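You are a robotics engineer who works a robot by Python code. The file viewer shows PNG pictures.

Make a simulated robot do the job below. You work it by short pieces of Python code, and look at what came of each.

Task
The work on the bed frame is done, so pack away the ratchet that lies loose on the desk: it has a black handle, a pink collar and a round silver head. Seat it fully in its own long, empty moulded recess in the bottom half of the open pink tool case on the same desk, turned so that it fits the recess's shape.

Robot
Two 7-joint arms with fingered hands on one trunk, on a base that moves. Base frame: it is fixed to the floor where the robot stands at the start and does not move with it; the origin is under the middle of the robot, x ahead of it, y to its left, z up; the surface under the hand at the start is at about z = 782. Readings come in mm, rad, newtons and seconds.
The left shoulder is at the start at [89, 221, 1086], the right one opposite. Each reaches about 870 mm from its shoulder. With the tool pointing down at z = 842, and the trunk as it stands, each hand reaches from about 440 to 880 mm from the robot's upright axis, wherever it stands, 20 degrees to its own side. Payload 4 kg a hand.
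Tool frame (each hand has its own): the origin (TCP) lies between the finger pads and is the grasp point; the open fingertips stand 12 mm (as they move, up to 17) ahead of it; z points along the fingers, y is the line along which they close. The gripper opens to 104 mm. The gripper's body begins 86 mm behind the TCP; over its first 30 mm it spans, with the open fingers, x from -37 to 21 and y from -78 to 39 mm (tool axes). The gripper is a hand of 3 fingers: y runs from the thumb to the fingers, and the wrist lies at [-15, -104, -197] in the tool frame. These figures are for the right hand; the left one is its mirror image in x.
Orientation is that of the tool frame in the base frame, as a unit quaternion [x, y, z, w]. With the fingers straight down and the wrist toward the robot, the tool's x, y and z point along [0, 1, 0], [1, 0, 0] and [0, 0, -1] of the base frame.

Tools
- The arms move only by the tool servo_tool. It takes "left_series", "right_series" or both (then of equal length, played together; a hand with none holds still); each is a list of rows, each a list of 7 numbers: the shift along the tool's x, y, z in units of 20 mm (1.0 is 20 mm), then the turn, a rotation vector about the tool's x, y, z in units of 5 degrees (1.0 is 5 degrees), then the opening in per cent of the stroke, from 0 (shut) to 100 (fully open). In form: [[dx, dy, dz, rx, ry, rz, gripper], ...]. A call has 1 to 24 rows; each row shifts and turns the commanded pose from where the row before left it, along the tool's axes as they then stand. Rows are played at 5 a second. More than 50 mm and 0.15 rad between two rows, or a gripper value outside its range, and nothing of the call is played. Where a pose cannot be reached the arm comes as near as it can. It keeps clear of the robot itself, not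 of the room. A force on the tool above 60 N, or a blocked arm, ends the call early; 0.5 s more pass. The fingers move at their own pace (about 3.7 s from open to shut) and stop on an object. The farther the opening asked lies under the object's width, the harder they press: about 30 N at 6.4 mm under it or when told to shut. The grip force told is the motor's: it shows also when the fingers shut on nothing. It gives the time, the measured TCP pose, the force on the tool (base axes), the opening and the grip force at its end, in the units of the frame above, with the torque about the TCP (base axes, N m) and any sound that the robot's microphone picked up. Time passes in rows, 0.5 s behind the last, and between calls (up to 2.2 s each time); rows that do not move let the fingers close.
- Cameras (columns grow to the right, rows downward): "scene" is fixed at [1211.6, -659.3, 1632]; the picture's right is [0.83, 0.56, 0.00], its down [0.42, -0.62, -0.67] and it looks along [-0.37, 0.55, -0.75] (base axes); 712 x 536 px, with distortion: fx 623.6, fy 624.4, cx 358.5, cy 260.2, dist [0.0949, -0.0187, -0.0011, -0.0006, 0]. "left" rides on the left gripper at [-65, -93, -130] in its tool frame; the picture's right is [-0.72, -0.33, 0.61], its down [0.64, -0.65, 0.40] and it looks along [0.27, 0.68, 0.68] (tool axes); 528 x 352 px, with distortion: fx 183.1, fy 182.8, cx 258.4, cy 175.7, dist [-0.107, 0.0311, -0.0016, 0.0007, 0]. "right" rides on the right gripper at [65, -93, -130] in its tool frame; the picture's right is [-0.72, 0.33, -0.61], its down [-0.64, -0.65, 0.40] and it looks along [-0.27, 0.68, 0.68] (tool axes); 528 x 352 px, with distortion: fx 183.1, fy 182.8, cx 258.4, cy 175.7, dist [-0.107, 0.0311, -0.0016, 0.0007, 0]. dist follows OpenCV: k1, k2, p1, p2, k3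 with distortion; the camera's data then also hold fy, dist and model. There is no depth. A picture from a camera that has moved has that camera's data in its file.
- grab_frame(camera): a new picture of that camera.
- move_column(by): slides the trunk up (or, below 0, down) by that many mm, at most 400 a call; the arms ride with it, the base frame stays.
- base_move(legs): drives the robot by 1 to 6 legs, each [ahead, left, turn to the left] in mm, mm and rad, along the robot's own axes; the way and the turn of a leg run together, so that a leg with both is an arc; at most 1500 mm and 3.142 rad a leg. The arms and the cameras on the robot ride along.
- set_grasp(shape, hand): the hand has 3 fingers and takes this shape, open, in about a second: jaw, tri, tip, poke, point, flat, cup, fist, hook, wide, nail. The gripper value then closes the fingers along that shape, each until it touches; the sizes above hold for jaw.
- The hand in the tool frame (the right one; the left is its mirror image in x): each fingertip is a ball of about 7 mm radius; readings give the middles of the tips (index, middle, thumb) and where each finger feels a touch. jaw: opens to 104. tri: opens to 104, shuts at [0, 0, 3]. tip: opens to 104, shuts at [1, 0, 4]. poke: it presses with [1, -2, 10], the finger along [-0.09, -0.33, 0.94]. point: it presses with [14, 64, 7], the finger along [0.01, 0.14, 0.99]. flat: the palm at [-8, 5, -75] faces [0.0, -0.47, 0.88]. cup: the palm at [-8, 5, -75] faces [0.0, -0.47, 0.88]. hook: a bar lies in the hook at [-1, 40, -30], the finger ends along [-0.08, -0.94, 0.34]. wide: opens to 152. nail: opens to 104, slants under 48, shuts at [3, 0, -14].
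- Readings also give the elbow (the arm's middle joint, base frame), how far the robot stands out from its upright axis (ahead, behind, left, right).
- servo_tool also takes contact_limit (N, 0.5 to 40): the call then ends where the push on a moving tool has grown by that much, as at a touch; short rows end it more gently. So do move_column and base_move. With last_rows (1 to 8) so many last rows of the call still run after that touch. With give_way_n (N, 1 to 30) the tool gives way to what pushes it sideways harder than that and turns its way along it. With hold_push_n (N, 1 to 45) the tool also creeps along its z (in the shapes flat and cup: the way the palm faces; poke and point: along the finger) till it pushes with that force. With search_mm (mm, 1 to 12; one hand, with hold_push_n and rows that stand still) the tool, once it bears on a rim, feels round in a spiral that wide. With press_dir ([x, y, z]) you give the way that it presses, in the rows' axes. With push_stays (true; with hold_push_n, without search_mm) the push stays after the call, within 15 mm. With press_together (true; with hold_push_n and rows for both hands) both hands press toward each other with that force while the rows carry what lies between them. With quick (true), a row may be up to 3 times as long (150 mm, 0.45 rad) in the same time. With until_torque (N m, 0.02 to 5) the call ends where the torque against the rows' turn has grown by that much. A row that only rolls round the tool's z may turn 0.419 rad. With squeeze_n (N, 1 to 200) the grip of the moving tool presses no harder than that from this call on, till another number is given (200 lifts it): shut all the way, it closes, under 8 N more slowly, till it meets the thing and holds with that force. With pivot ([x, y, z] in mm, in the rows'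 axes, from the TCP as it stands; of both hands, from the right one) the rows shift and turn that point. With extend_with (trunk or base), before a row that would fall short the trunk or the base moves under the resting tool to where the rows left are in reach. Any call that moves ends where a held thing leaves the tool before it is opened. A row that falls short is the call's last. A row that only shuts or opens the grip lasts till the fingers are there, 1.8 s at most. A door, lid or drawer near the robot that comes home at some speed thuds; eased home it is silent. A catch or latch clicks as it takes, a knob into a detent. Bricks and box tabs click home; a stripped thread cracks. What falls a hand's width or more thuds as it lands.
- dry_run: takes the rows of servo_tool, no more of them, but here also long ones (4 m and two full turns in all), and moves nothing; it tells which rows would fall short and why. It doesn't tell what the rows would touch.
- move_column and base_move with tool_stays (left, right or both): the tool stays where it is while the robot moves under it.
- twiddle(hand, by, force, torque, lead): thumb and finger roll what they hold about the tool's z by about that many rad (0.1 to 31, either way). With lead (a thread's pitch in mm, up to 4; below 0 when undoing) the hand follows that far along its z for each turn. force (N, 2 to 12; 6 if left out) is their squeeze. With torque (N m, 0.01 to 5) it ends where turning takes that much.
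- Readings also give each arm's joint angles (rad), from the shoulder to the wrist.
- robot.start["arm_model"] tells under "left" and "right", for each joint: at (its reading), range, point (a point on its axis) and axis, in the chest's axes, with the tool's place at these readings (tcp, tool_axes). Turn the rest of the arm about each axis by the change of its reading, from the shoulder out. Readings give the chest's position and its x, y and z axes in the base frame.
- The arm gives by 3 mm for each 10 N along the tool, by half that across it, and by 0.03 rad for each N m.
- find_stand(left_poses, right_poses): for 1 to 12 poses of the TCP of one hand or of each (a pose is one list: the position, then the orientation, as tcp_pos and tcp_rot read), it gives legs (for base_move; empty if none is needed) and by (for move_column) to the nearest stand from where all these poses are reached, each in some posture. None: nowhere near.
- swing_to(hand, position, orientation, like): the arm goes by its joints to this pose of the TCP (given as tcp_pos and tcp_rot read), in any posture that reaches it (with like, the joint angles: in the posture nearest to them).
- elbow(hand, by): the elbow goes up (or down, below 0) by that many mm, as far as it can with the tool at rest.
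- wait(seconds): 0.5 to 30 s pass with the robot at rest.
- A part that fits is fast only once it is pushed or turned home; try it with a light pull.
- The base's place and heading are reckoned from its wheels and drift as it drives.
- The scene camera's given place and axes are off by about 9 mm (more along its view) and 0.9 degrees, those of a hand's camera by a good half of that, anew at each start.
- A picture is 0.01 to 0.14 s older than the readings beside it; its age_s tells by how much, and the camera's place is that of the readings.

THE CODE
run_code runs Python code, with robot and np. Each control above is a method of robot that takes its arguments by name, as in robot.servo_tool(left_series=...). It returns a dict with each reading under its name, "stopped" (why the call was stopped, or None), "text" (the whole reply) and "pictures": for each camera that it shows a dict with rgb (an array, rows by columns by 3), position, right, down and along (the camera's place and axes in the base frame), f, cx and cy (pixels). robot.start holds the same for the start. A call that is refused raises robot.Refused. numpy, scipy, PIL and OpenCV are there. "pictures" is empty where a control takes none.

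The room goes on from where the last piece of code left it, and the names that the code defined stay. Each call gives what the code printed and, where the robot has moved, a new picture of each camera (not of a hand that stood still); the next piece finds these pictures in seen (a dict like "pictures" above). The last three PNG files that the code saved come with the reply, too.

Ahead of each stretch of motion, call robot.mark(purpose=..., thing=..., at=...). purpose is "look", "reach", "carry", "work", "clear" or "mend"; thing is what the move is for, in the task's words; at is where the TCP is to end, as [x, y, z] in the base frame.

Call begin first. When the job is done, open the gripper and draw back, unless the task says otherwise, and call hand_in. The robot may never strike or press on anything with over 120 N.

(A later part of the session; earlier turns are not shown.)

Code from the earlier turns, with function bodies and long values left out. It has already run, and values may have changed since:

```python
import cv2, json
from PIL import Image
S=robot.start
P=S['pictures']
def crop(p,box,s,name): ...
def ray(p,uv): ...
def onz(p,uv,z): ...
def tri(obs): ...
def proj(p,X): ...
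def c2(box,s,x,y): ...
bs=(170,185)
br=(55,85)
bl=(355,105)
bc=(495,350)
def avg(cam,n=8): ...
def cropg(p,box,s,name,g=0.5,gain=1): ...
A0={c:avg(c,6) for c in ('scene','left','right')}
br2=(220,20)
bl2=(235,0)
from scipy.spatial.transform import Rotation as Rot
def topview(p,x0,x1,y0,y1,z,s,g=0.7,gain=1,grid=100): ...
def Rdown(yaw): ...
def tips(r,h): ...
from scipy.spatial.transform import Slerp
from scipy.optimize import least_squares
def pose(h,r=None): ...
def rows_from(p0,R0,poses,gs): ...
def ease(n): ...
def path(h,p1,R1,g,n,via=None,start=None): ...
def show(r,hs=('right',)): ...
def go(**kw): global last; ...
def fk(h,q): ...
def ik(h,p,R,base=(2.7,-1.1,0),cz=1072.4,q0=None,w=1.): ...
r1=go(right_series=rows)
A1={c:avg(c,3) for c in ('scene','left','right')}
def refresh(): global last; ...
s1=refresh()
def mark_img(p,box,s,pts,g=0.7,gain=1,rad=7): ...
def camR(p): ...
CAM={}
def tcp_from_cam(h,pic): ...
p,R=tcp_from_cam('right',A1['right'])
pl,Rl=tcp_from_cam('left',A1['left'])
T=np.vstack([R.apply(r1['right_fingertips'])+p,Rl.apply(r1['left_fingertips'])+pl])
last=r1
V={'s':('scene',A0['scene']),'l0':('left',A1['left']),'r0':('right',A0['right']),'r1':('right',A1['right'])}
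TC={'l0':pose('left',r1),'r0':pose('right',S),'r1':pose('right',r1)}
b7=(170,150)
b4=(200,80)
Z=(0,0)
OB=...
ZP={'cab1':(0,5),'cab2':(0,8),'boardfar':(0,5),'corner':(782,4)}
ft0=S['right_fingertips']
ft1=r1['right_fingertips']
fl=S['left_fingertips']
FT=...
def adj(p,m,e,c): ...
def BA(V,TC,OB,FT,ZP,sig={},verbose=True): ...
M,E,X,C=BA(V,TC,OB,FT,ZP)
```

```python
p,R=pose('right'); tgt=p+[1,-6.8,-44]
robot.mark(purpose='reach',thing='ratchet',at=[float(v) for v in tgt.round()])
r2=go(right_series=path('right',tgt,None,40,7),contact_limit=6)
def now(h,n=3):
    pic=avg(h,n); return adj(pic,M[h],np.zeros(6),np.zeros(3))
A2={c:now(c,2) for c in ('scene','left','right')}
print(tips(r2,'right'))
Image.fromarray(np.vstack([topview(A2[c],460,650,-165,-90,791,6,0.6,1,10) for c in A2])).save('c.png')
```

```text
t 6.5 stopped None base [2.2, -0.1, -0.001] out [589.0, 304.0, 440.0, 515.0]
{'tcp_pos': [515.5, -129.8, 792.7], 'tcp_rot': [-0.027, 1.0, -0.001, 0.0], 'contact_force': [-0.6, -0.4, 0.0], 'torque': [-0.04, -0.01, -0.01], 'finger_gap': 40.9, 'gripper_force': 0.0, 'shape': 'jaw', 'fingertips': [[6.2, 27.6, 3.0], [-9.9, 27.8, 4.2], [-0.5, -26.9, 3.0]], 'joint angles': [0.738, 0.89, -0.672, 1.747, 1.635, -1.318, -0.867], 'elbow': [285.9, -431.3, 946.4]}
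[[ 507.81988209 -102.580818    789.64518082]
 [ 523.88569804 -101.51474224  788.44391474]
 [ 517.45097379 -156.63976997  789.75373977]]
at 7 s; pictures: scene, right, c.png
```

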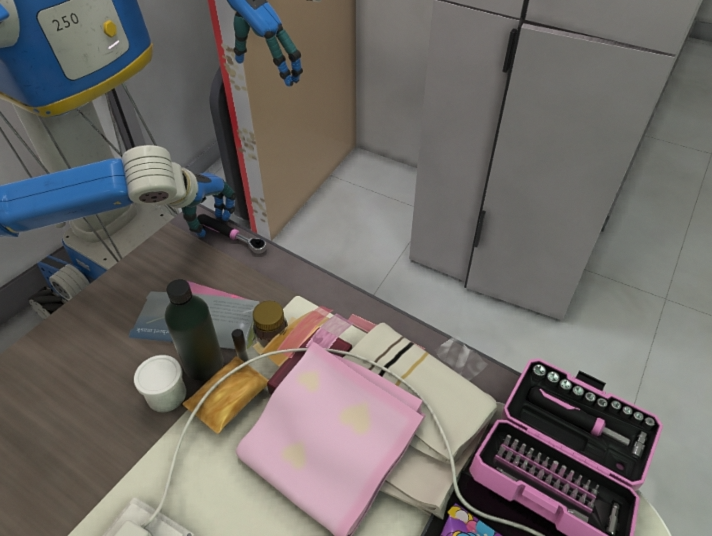

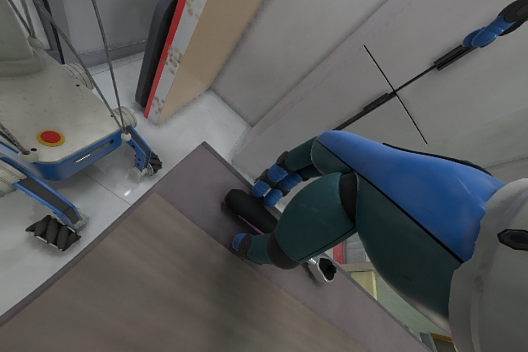

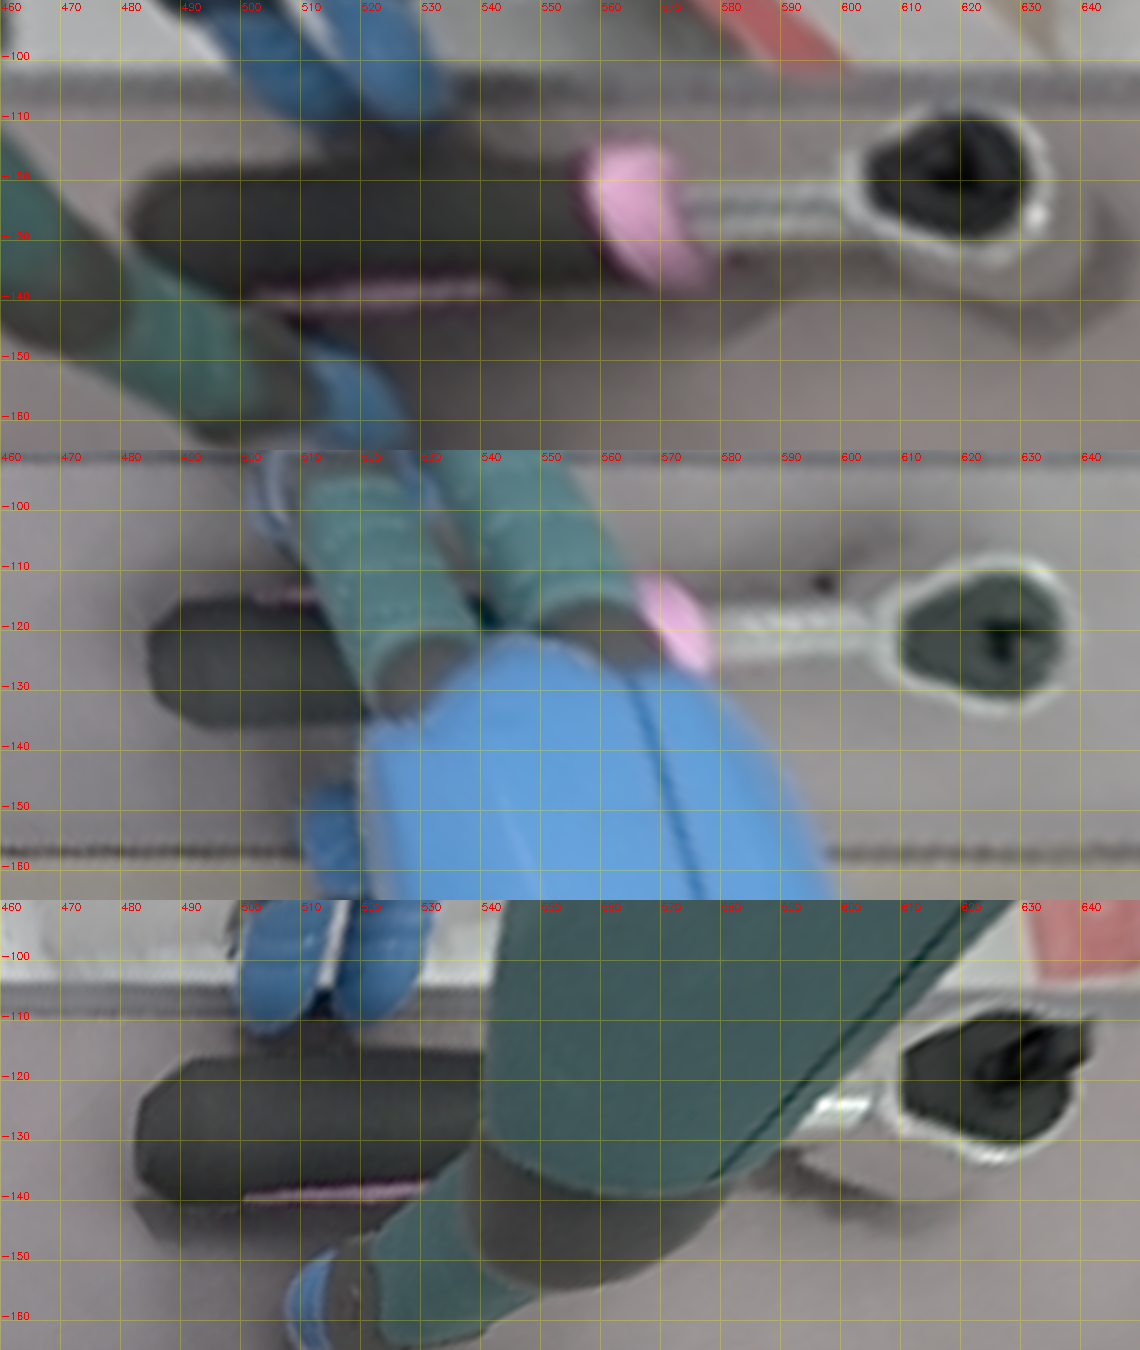

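```python
r3=go(right_series=[[0,0.04,0,0,0,0,0]]+[[0,0,0,0,0,0,0]]*2,squeeze_n=25)
print(r3['text'][-400:])
if 12<r3['right_finger_gap']<26:
    p,R=pose('right')
    robot.mark(purpose='carry',thing='ratchet',at=[540,-120,900])
    r4=go(right_series=path('right',[540,-120,900],None,0,8,via=p+[0,0,60]))
A4={c:now(c,3) for c in ('scene','left','right')}
cropg(A4['left'],(300,0,528,170),6,'a.png',0.7)
cropg(A4['right'],(200,160,360,300),7,'b.png',0.7)
```

```text
t 8.6 stopped None base [2.2, -0.1, -0.001] out [589.0, 304.0, 440.0, 515.0]
{'tcp_pos': [516.2, -128.5, 792.7], 'tcp_rot': [-0.027, 1.0, -0.001, 0.001], 'contact_force': [-0.4, -0.8, -0.5], 'mean force': [1.0, 0.29, -0.19], 'torque': [0.03, -0.01, -0.02], 'finger_gap': 14.9, 'gripper_force': 25.3, 'shape': 'jaw', 'fingertips': [[7.1, 14.2, 3.3], [-10.7, 14.0, 4.4], [0.5, -15.5, 0.9]], 'touch': [[6.4, 10.3, 2.6], [-10.7, 9.5, 4.0], [0.1, -12.3, 3.0]], 'joint angles': [0.738, 0.888, -0.672, 1.745, 1.634, -1.316, -0.867], 'elbow': [285.9, -431.3, 946.4]}
les: [0.738, 0.888, -0.672, 1.745, 1.634, -1.316, -0.867]
right_elbow: [285.9, -431.3, 946.4]
right joints allow a turn about the tool's z of: [3.316, -2.443]
trunk travel left (down, up): [-489.0, 451.0]
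robot x, y, heading: [2.2, -0.1, -0.001]
stands out: [589.0, 304.0, 440.0, 515.0]
chest position: [2.2, -0.7, 1073.2]
chest axes: [[1.0, 0.0, -0.0029], [0.0, 1.0, 0.0005], [0.0029, -0.0005, 1.0]]
t 10.6 stopped None base [2.2, -0.1, -0.001] out [614.0, 304.0, 440.0, 502.0]
{'tcp_pos': [538.9, -121.3, 899.9], 'tcp_rot': [-0.027, 1.0, -0.001, -0.001], 'contact_force': [0.6, 0.7, -1.4], 'torque': [-0.01, 0.04, -0.01], 'finger_gap': 14.7, 'gripper_force': 24.7, 'shape': 'jaw', 'fingertips': [[7.1, 14.2, 3.3], [-10.7, 14.0, 4.4], [1.2, -16.5, 2.2]], 'touch': [[6.3, 10.0, 3.2], [-10.5, 9.7, 4.1], [-0.4, -11.5, 3.3]], 'joint angles': [0.955, 0.897, -0.625, 1.688, 1.756, -1.457, -0.766], 'elbow': [324.0, -420.7, 997.9]}
at 11 s; pictures: scene, right, a.png, b.png
```

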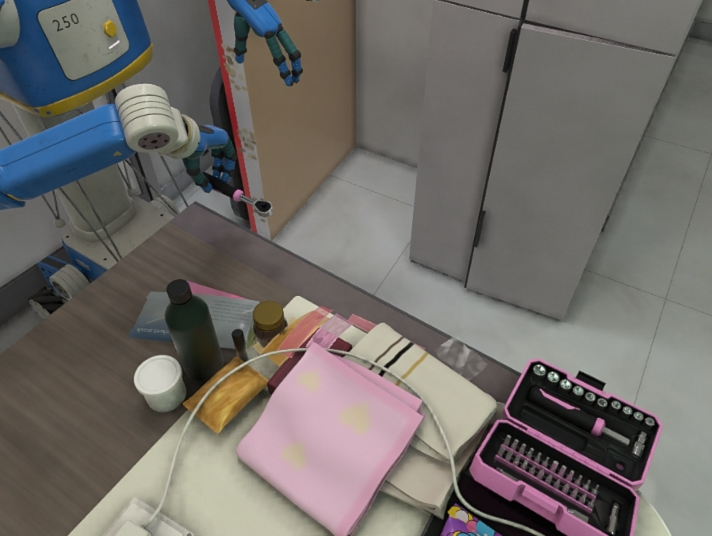

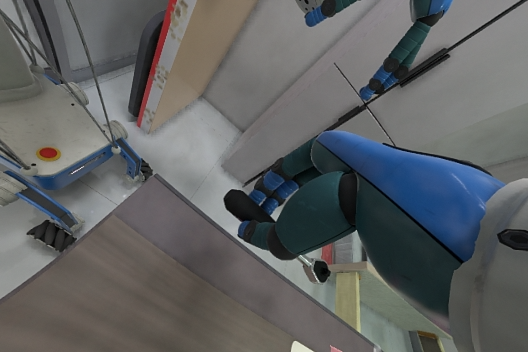

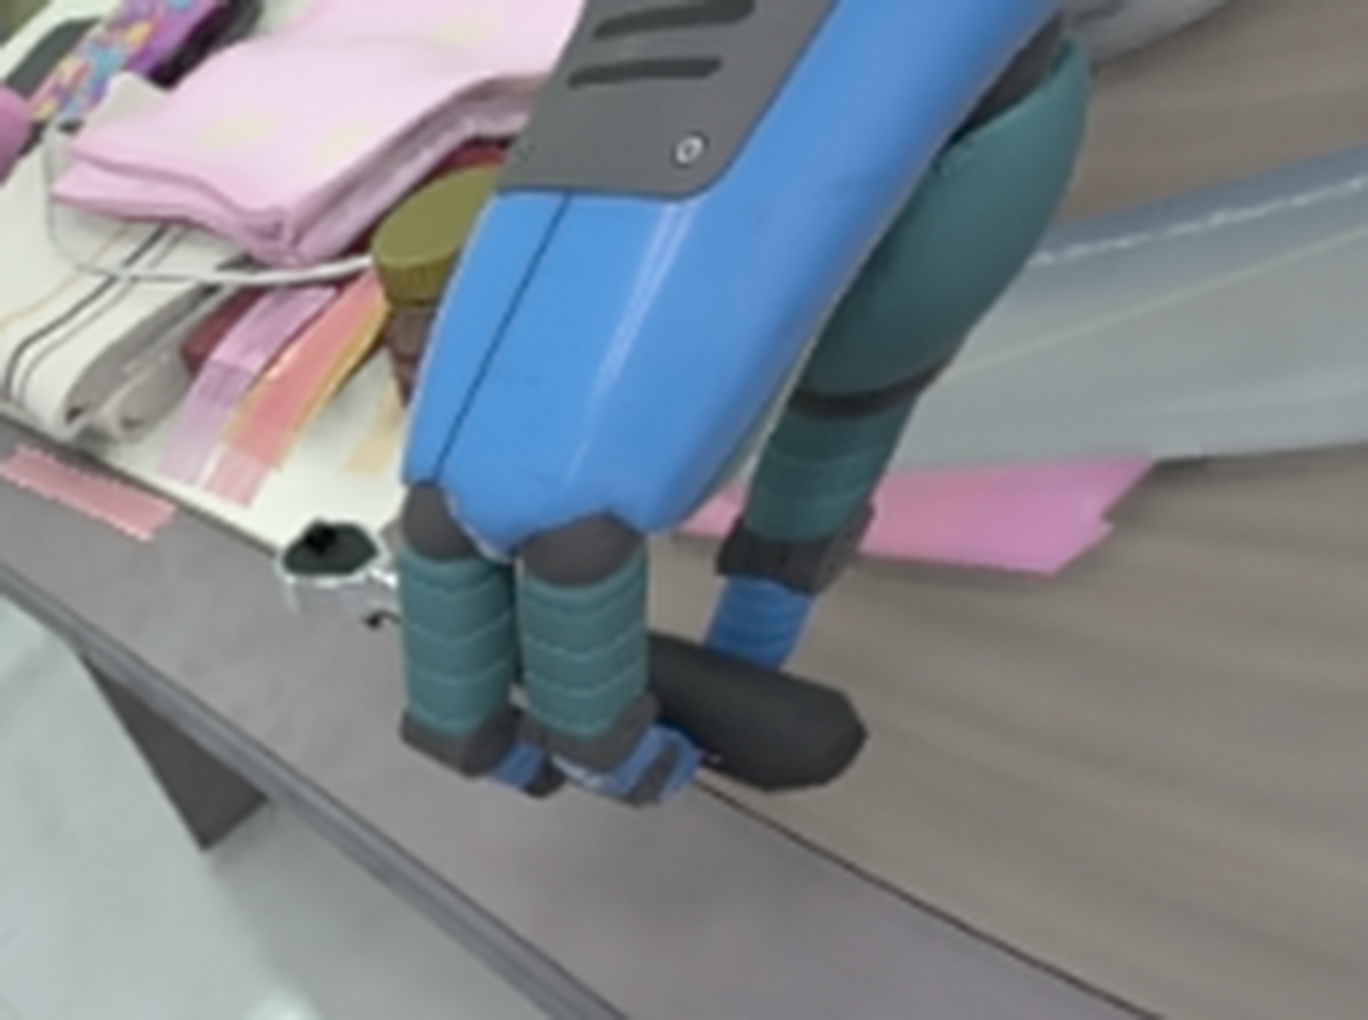

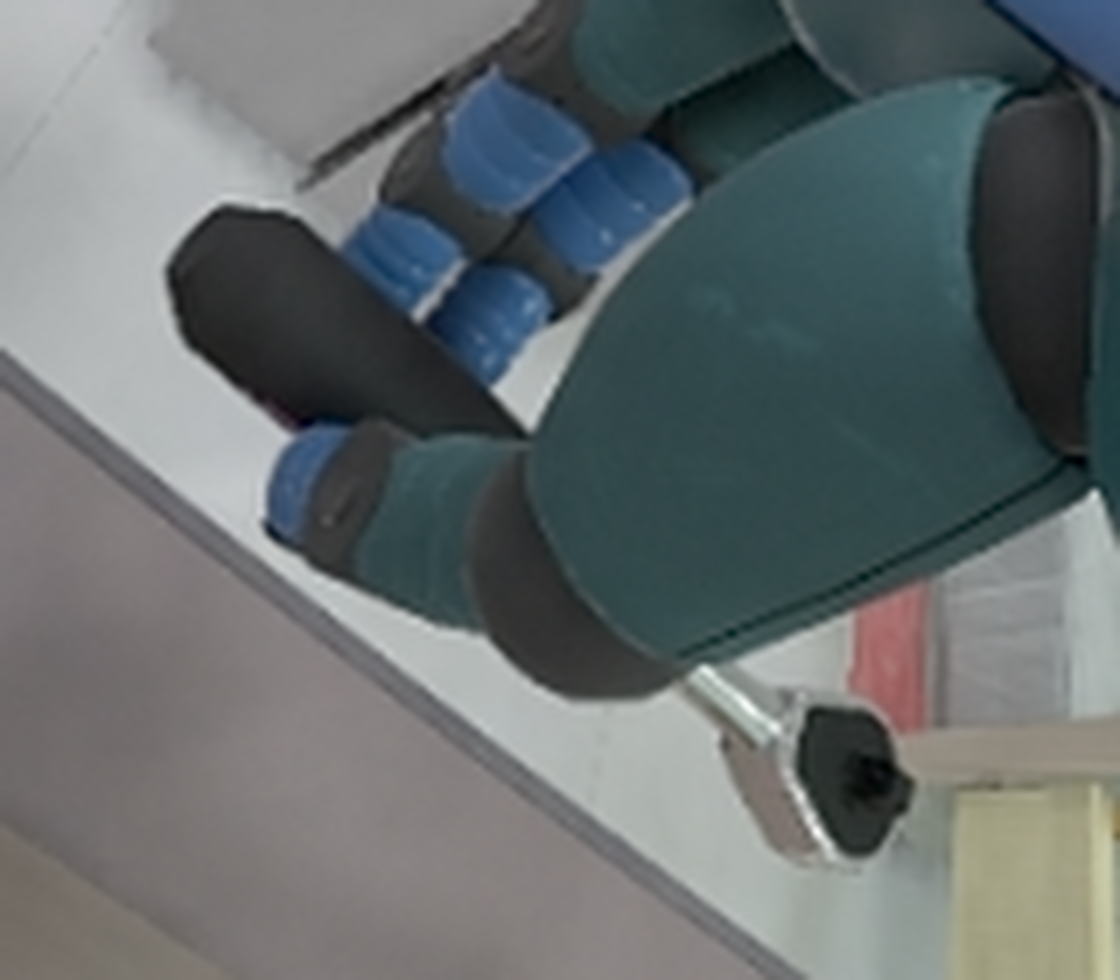

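```python
p,R=pose('right'); tl=lambda X:R.inv().apply(np.array(X)-p).round(1)
bR=(200,160);bL=(300,0)
for n,a,b in [('idxDIP',(440,195),(650,765)),('thumbIP',(365,500),(785,550)),('thumbMCP',(570,570),(865,385)),('face',(845,780),(335,548)),('butt',(195,245),(850,755)),('idxPIP',(570,70),(590,725))]:
    x,e=tri([(A4['right'],c2(bR,7,*a)),(A4['left'],c2(bL,6,*b))]); print(n,tl(x),e)
Image.fromarray(topview(C['s'],1130,1340,-200,-65,800,6,0.8,3,10)).save('a.png')
Image.fromarray(mark_img(A4['scene'],(170,130,290,230),9,tips(r4,'right'))).save('b.png')
def Rax(x,z):
    x=np.array(x,float);x/=np.linalg.norm(x);z=np.array(z,float);z-=x*(z@x);z/=np.linalg.norm(z);return Rot.from_matrix(np.stack([x,np.cross(z,x),z],1))
for a in (75,90,105):
  for pos in ([530,-125,1000],[530,-125,1050]):
    Rr=Rot.from_euler('x',a,degrees=True)*Rdown(np.pi/2); Rl=Rot.from_euler('x',a-180,degrees=True)*Rdown(-np.pi/2)
    print(a,pos,ik('right',pos,Rr),ik('left',np.array(pos)+[38,0,0],Rl))
```

```text
idxDIP [ 8.2 24.1 -8.4] [1.6, 1.6]
thumbIP [ -0.1 -21.5 -13.8] [2.0, 2.0]
thumbMCP [ -1.5 -32.7 -43.4] [1.9, 1.9]
face [-108.2   -0.9    6.6] [0.7, 0.7]
butt [29.6  1.   2.3] [0.3, 0.3]
idxPIP [  7.8  34.6 -31.7] [0.0, 0.0]
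75 [530, -125, 1000] (array([ 0.46,  0.46,  0.06,  1.56,  2.35, -1.33, -1.17]), 0.0, array([ 246., -355.,  834.])) (array([ 0.86,  0.26, -0.86,  1.09,  0.33,  1.17,  0.88]), 0.0, array([342., 247., 887.]))
75 [530, -125, 1050] (array([ 0.52,  0.49,  0.08,  1.62,  2.35, -1.28, -1.06]), 0.0, array([ 262., -360.,  848.])) (array([ 0.89,  0.31, -0.82,  1.21,  0.34,  1.05,  0.9 ]), 0.0, array([349., 258., 898.]))
90 [530, -125, 1000] (array([ 0.42,  0.3 ,  0.11,  1.5 ,  2.46, -1.36, -1.27]), 0.0, array([ 236., -311.,  809.])) (array([ 0.93,  0.45, -0.95,  1.27,  0.29,  0.94,  0.95]), 0.0, array([354., 297., 919.]))
90 [530, -125, 1050] (array([ 0.46,  0.32,  0.14,  1.58,  2.44, -1.28, -1.16]), 0.0, array([ 250., -314.,  818.])) (array([ 0.98,  0.49, -0.91,  1.36,  0.32,  0.84,  0.99]), 0.0, array([362., 305., 937.]))
105 [530, -125, 1000] (array([ 0.4 ,  0.14,  0.16,  1.43,  2.57, -1.41, -1.36]), 0.0, array([ 229., -265.,  794.])) (array([ 1.06,  0.61, -1.08,  1.4 ,  0.27,  0.75,  1.06]), 0.0, array([369., 331., 972.]))
105 [530, -125, 1050] (array([ 0.43,  0.15,  0.19,  1.53,  2.54, -1.3 , -1.26]), 0.0, array([ 240., -264.,  800.])) (array([ 1.13,  0.65, -1.05,  1.46,  0.29,  0.69,  1.13]), 0.0, array([376., 338., 998.]))
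at 11 s; pictures: a.png, b.png
```

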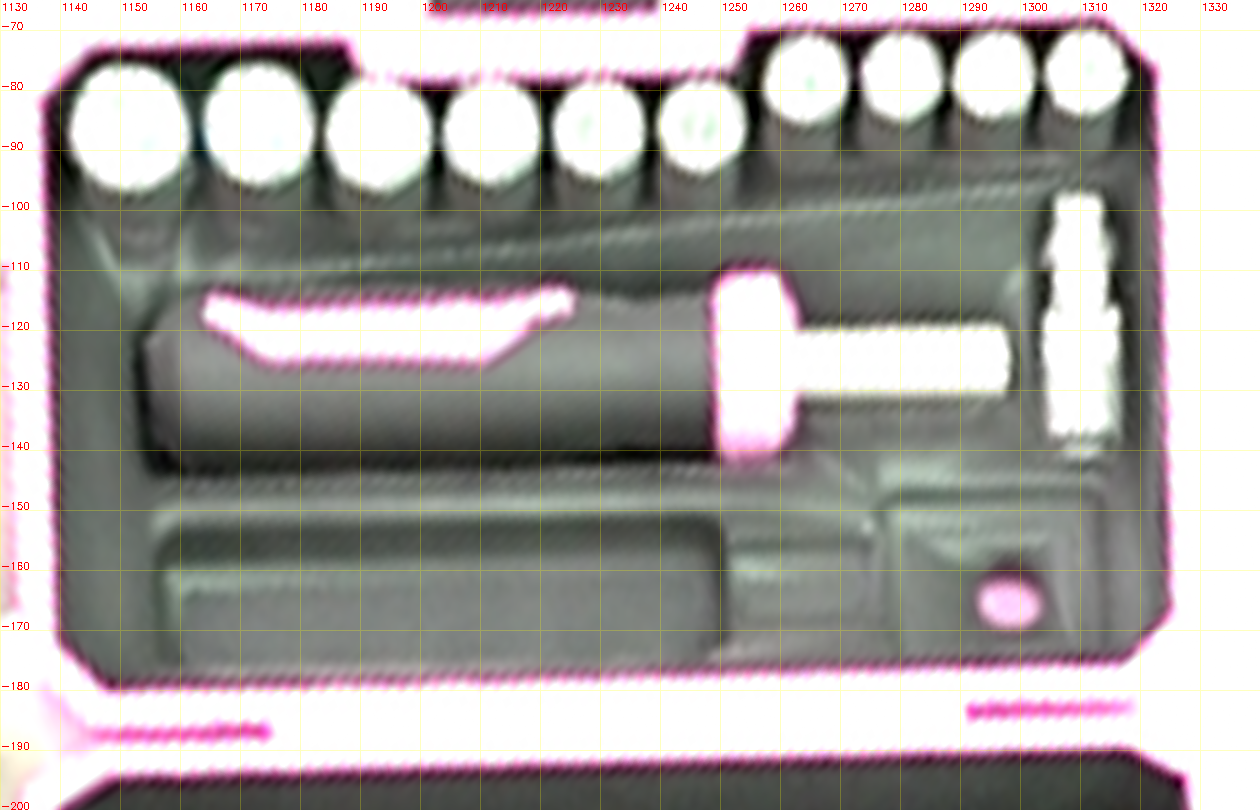

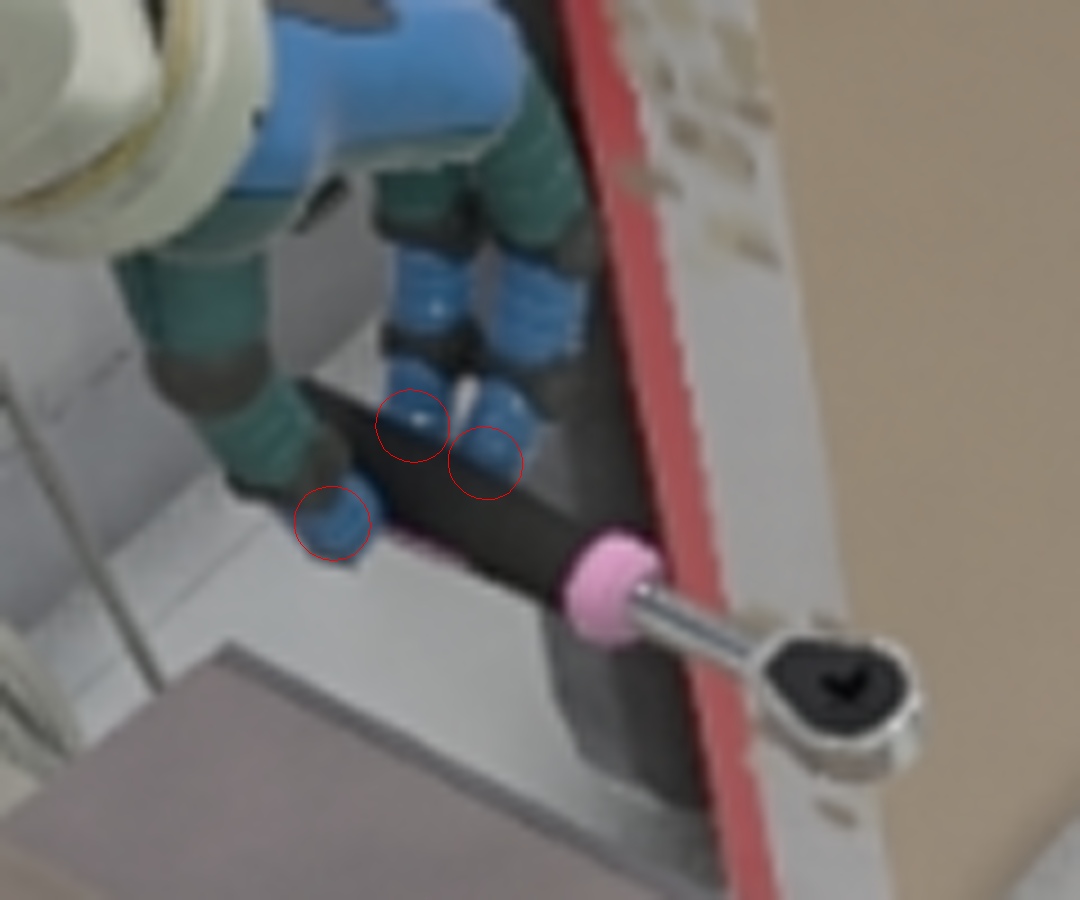

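```python
def track(h,p0,R0,p1,R1,q,n=10,base=(2.7,-1.1,0),cz=1072.4):
    sl=Slerp([0,1],Rot.concatenate([R0,R1])); tot=0;mx=0;err=0;q=np.array(q);m6=9
    for t in np.linspace(0,1,n+1)[1:]:
        q2,e,el=ik(h,p0+(np.array(p1)-p0)*t,sl(t),base,cz,q0=q,w=3); d=np.abs(q2-q).max(); tot+=d;mx=max(mx,d);err=max(err,e);q=q2;m6=min(m6,abs(q[5]))
    return q,round(tot,2),round(mx,2),err,el,m6
pr,Rr0=pose('right');pl,Rl0=pose('left')
FL=Rot.from_euler('y',180,degrees=True)
import time;t0=time.time()
for a in (70,90,110):
 for pit in (0,30,60):
  for yw in (-35,-15):
    Rr=Rot.from_euler('xyz',[a,pit,yw],degrees=True)*Rdown(np.pi/2); Rl=Rr*FL*Rot.from_euler('x',-10,degrees=True)
    pos=np.array([520,-125,1000]); 
    A=track('right',pr,Rr0,pos,Rr,last['right_joint angles'],6); B=track('left',pl,Rl0,pos+Rr.apply([-36,0,7]),Rl,last['left_joint angles'],6)
    print(a,pit,yw,*A,'|',*B)
print(time.time()-t0)
```

```text
70 0 -35 [ 0.12  0.58  0.02  2.14  1.93 -0.59 -0.96] 0.92 0.16 0 [ 138. -400.  812.] 0.59 | [ 1.19 -0.15 -1.1   0.19  0.7   1.91  1.45] 4.2 1.02 21.9 [351.  92. 951.] 0.41
70 0 -15 [ 0.29  0.58  0.03  1.86  2.25 -0.99 -1.13] 0.74 0.14 0 [ 193. -395.  828.] 0.99 | [ 0.97 -0.01 -0.79  0.59  0.35  1.64  1.12] 3.74 0.84 0.3 [346. 153. 904.] 0.24
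70 30 -35 [ 0.09  0.77 -0.1   2.19  1.81 -0.3  -0.3 ] 1.16 0.26 0 [ 128. -444.  846.] 0.3 | [ 0.56 -0.35  0.08  1.07  2.25 -1.24 -1.  ] 3.23 0.76 0.1 [242.  99. 828.] 0.51
70 30 -15 [ 0.24  0.68 -0.04  1.92  2.24 -0.78 -0.61] 0.77 0.14 0 [ 177. -420.  840.] 0.78 | [ 0.57  0.14 -0.72  1.31  0.35  0.87  1.19] 2.89 0.57 0.1 [269. 230. 816.] 0.27
70 60 -35 [ 0.22  1.22 -0.43  2.26  2.22  0.17  0.01] 1.64 0.56 0.1 [ 146. -518.  964.] 0.17 | [ 0.28 -0.16 -0.24  1.62  1.82 -0.68 -0.24] 2.5 0.8 0.1 [184. 161. 778.] 0.4
70 60 -15 [ 0.23  0.87 -0.15  1.99  2.24 -0.56 -0.07] 0.99 0.25 0 [ 165. -462.  877.] 0.56 | [ 0.26  0.08 -0.58  1.79  0.24  0.1   1.34] 2.12 0.45 0 [180. 230. 770.] 0.1
90 0 -35 [ 0.07  0.2   0.11  2.    2.22 -0.8  -1.45] 1.19 0.24 0 [ 126. -290.  764.] 0.8 | [ 1.21 -0.16  0.19  0.19  2.3  -1.9  -1.57] 3.77 1.02 13.3 [371. 112. 976.] 0.76
90 0 -15 [ 0.24  0.32  0.09  1.75  2.43 -1.08 -1.38] 0.94 0.18 0 [ 181. -324.  787.] 1.08 | [ 0.8  -0.19  0.07  0.9   2.28 -1.5  -1.53] 3.83 1.14 0.2 [309. 132. 868.] 0.59
90 30 -35 [-0.04  0.25 -0.02  2.17  2.   -0.37 -0.86] 1.25 0.26 0 [  88. -304.  763.] 0.37 | [ 0.75 -0.2   0.04  0.96  2.15 -1.38 -0.9 ] 2.71 0.58 0.1 [298. 134. 856.] 0.85
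90 30 -15 [ 0.1   0.38  0.03  1.96  2.3  -0.68 -0.85] 0.96 0.18 0 [ 136. -342.  781.] 0.68 | [ 0.91  0.48 -1.11  1.36  0.67  0.88  1.17] 2.9 0.73 0.1 [347. 306. 912.] 0.35
90 60 -35 [-0.08  0.02  0.02  2.34  0.87 -0.52  0.5 ] 2.04 0.54 0.1 [  74. -234.  752.] 0.4 | [ 0.52 -0.09 -0.14  1.42  1.84 -1.04 -0.19] 1.94 0.42 0.1 [252. 175. 809.] 0.91
90 60 -15 [ 0.06  0.78 -0.19  2.16  2.15 -0.14 -0.12] 1.36 0.38 0 [ 120. -445.  845.] 0.14 | [ 0.73  0.57 -0.96  1.73  0.92  0.3   1.19] 2.32 0.68 0.1 [307. 348. 883.] 0.3
110 0 -35 [ 0.12 -0.07  0.18  1.8   2.45 -1.06 -1.76] 1.4 0.26 0 [ 138. -207.  760.] 0.98 | [ 1.31 -0.07  0.05  0.21  2.16 -1.87 -1.57] 3.5 1.03 3.6 [ 386.  125. 1007.] 0.96
110 0 -15 [ 0.25  0.09  0.13  1.61  2.6  -1.22 -1.58] 1.14 0.21 0 [ 181. -252.  772.] 1.18 | [ 0.82 -0.03 -0.08  1.08  2.14 -1.38 -1.35] 3.07 0.75 0.1 [327. 175. 873.] 0.74
110 30 -35 [-0.09 -0.25  0.07  2.05  2.25 -0.62 -1.39] 1.67 0.38 0 [  74. -148.  762.] 0.61 | [ 0.97 -0.08 -0.01  0.77  2.05 -1.56 -0.88] 2.52 0.59 0.1 [350. 150. 911.] 1.1
110 30 -15 [ 0.02  0.02  0.07  1.94  2.4  -0.71 -1.14] 1.3 0.28 0 [ 107. -233.  754.] 0.71 | [ 0.66 -0.04 -0.11  1.29  1.97 -1.15 -0.78] 2.46 0.57 0.1 [292. 183. 837.] 0.82
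110 60 -35 [-0.04  0.41 -0.43  2.32  1.95  0.56 -0.57] 2.03 0.54 0.1 [  84. -341.  774.] 0.26 | [ 0.79 -0.03 -0.1   1.1   1.89 -1.37 -0.24] 1.76 0.38 0.1 [321. 177. 866.] 1.21
110 60 -15 [-0.04  0.52 -0.25  2.26  2.11  0.15 -0.37] 1.65 0.4 0 [  86. -378.  792.] 0.15 | [ 0.54  0.02 -0.2   1.51  1.73 -0.98 -0.1 ] 1.81 0.42 0.1 [265. 206. 813.] 0.91
3.2550323009490967
at 11 s; pictures: none, as the robot has not moved
```

```python
Rrr=Rax([-np.cos(np.radians(4.5)),0,np.sin(np.radians(4.5))],[0,0,-1]); butt_r=np.array([30.5,0,1.9])
def left_goal(pr,Rr,s=66,zoff=4.5,back=0,delta=10):
    Rat=Rr*Rrr; c=pr+Rr.apply(butt_r)+Rat.apply([s,0,0]); Rl=Rat*Rot.from_euler('x',-delta,degrees=True)
    return c-Rl.apply([0,-.4,zoff+back]),Rl
HP=np.array([555,-118,1050.]); HR=Rot.from_euler('xyz',[100,30,-12],degrees=True)*Rdown(np.pi/2)
lp,lR=left_goal(HP,HR,s=70,back=40); lp2,_=left_goal(HP,HR)
print(lp,lp2,'wrist',HP+HR.apply([-15,-104,-197]),'cam',HP+HR.apply([65,-93,-130]),'lwrist',lp2+lR.apply([15,-104,-197]))
print(track('right',pr,Rr0,HP,HR,last['right_joint angles']),track('left',pl,Rl0,lp,lR,last['left_joint angles']))
print(np.degrees((Rr0.inv()*HR).magnitude()),np.degrees((Rl0.inv()*lR).magnitude()))
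rr=path('right',HP,HR,0,20,via=[545,-125,1020]); ll=path('left',lp,lR,45,20,via=[560,40,1040])
print(np.abs(np.array(rr)).max(0),np.linalg.norm(np.array(ll)[:,3:6],axis=1).max())
print(robot.dry_run(right_series=rr+[[0]*7]*2,left_series=ll+path('left',lp2,lR,45,2,start=(lp,lR)))['text'])
```

```text
[ 596.9102634   -74.1079057  1033.51753077] [ 587.77822449 -113.2541678  1033.93708863] wrist [ 464.30340652 -278.60033746  924.17607724] cam [ 420.84484276 -203.85953872  983.63334121] lwrist [579.03032426  90.64517159 943.39133425]
(array([ 0.23,  0.29,  0.03,  1.9 ,  2.34, -0.6 , -0.88]), np.float64(0.99), np.float64(0.13), 0, array([ 177., -312.,  782.]), np.float64(0.6)) (array([ 0.65,  0.01, -0.04,  1.38,  2.03, -0.99, -0.77]), np.float64(2.57), np.float64(0.42), 0.1, array([294., 202., 836.]), np.float64(0.66))
107.85580231287655 107.24469085145539
[0.06313598 0.34942742 0.62795867 1.23063497 0.10969917 0.45117217
 0.        ] 1.3078620835543369
every row is in reach
left fingertips at the last pose, as now bent (base frame): [[608.0, -122.0, 1088.0], [623.0, -125.0, 1081.0], [558.0, -110.0, 983.0]]
right fingertips at the last pose, as now bent (base frame): [[556.0, -117.0, 1066.0], [571.0, -119.0, 1058.0], [547.0, -111.0, 1037.0]]
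at 11 s; pictures: scene
```

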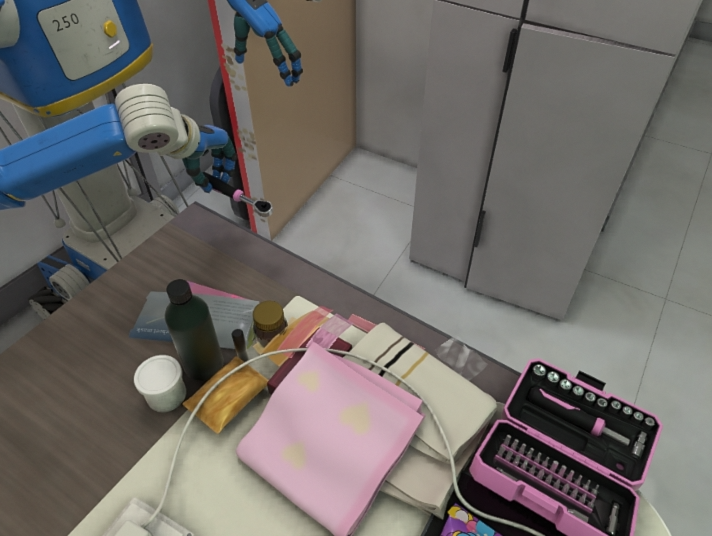

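```python
robot.mark(purpose='carry',thing='ratchet (pass it to the left hand to turn its drive down)',at=[555,-118,1050])
r5=go(right_series=path('right',HP,HR,0,18,via=[545,-125,1020]),left_series=path('left',lp,lR,42,18,via=[560,40,1040]))
RAW5={c:avg(c,4) for c in ('scene','left','right')}
cal=lambda c,p:adj(p,M[c],np.zeros(6),np.zeros(3))
A5={c:cal(c,RAW5[c]) for c in RAW5}
T=np.vstack([tips(r5,'right'),tips(r5,'left')])
Image.fromarray(mark_img(A5['right'],(180,130,360,300),6,T)).save('a.png')
Image.fromarray(mark_img(A5['left'],(180,130,400,300),6,T)).save('b.png')
Image.fromarray(mark_img(A5['scene'],(150,30,290,150),8,T)).save('c.png')
```

```text
t 15.4 stopped None base [2.2, -0.1, -0.001] out [648.0, 304.0, 301.0, 369.0]
{'tcp_pos': [595.2, -75.0, 1034.8], 'tcp_rot': [0.708, 0.132, -0.221, 0.658], 'contact_force': [-1.3, 0.5, 0.2], 'torque': [-0.01, 0.0, 0.03], 'finger_gap': 43.7, 'gripper_force': 0.0, 'shape': 'jaw', 'fingertips': [[-6.1, 28.5, 3.5], [10.9, 29.0, 4.8], [0.2, -29.9, 3.7]], 'joint angles': [0.661, 0.136, -0.192, 1.405, 2.224, -0.869, -0.852], 'elbow': [297.1, 238.8, 843.7]}
{'tcp_pos': [554.9, -117.6, 1050.1], 'tcp_rot': [0.264, 0.593, 0.756, -0.086], 'contact_force': [0.6, 0.3, -1.0], 'torque': [0.03, 0.06, 0.0], 'finger_gap': 14.6, 'gripper_force': 24.7, 'shape': 'jaw', 'fingertips': [[6.9, 13.1, 3.1], [-9.5, 13.8, 4.1], [1.1, -17.4, 3.5]], 'touch': [[6.9, 9.6, 3.1], [-9.9, 8.5, 4.0], [0.8, -11.4, 3.0]], 'joint angles': [0.222, 0.272, 0.033, 1.918, 2.325, -0.595, -0.873], 'elbow': [175.4, -310.5, 780.8]}
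at 15 s; pictures: scene, right, left, a.png, b.png, c.png
```

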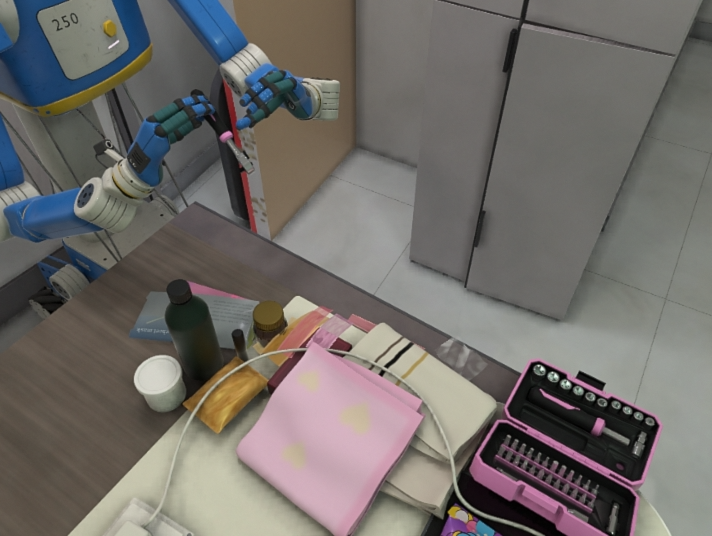

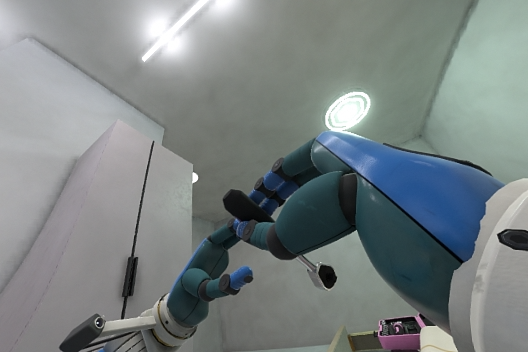

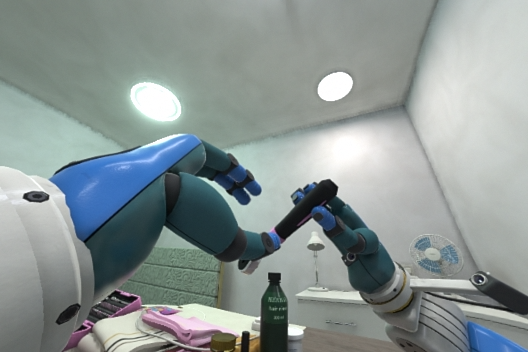

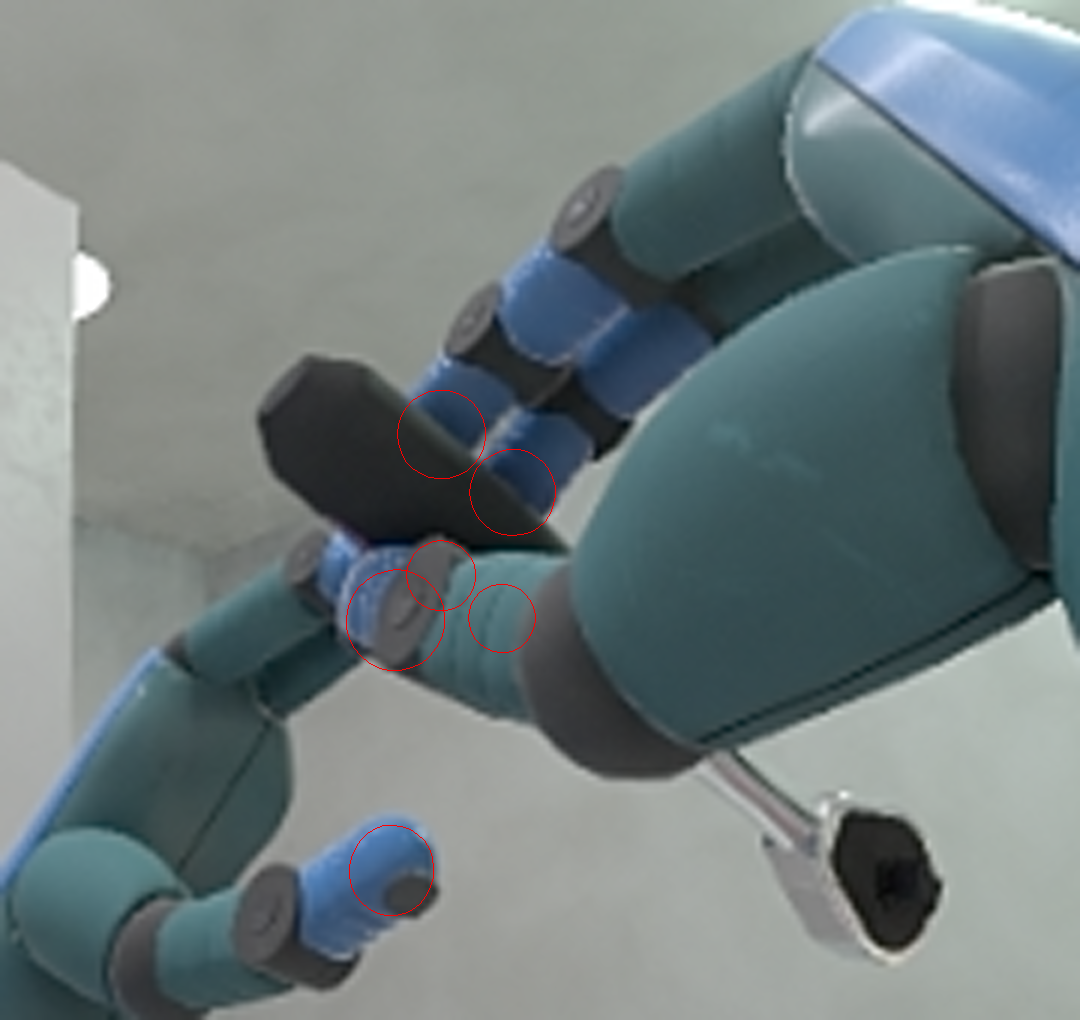

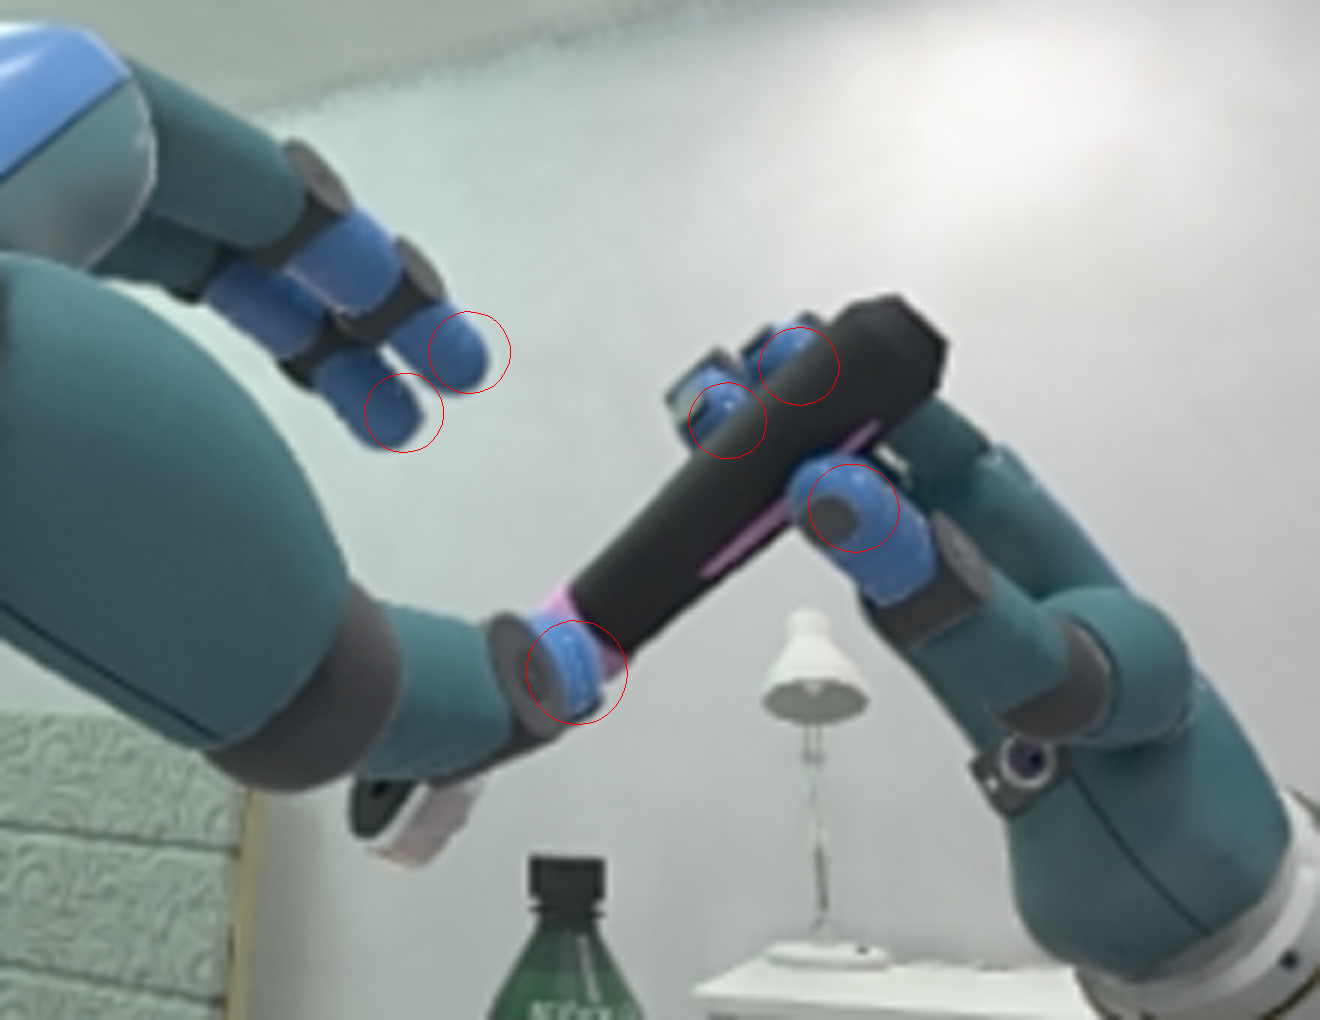

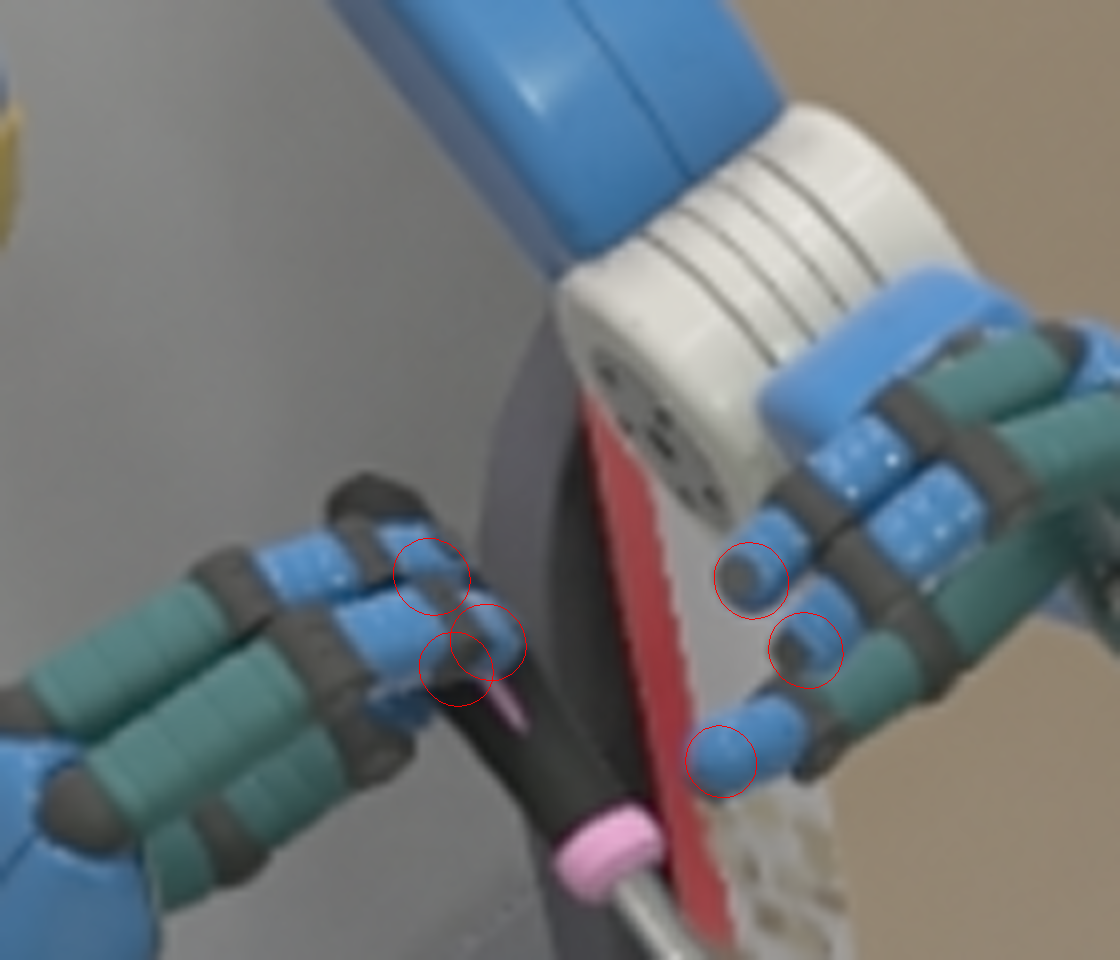

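```python
cropg(A5['scene'],(212,125,272,185),16,'a.png',0.7)
cropg(A5['left'],(228,245,278,285),20,'b.png',0.5)
cropg(A5['right'],(292,245,347,300),18,'c.png',0.5)
```

```text
at 15 s; pictures: a.png, b.png, c.png
```

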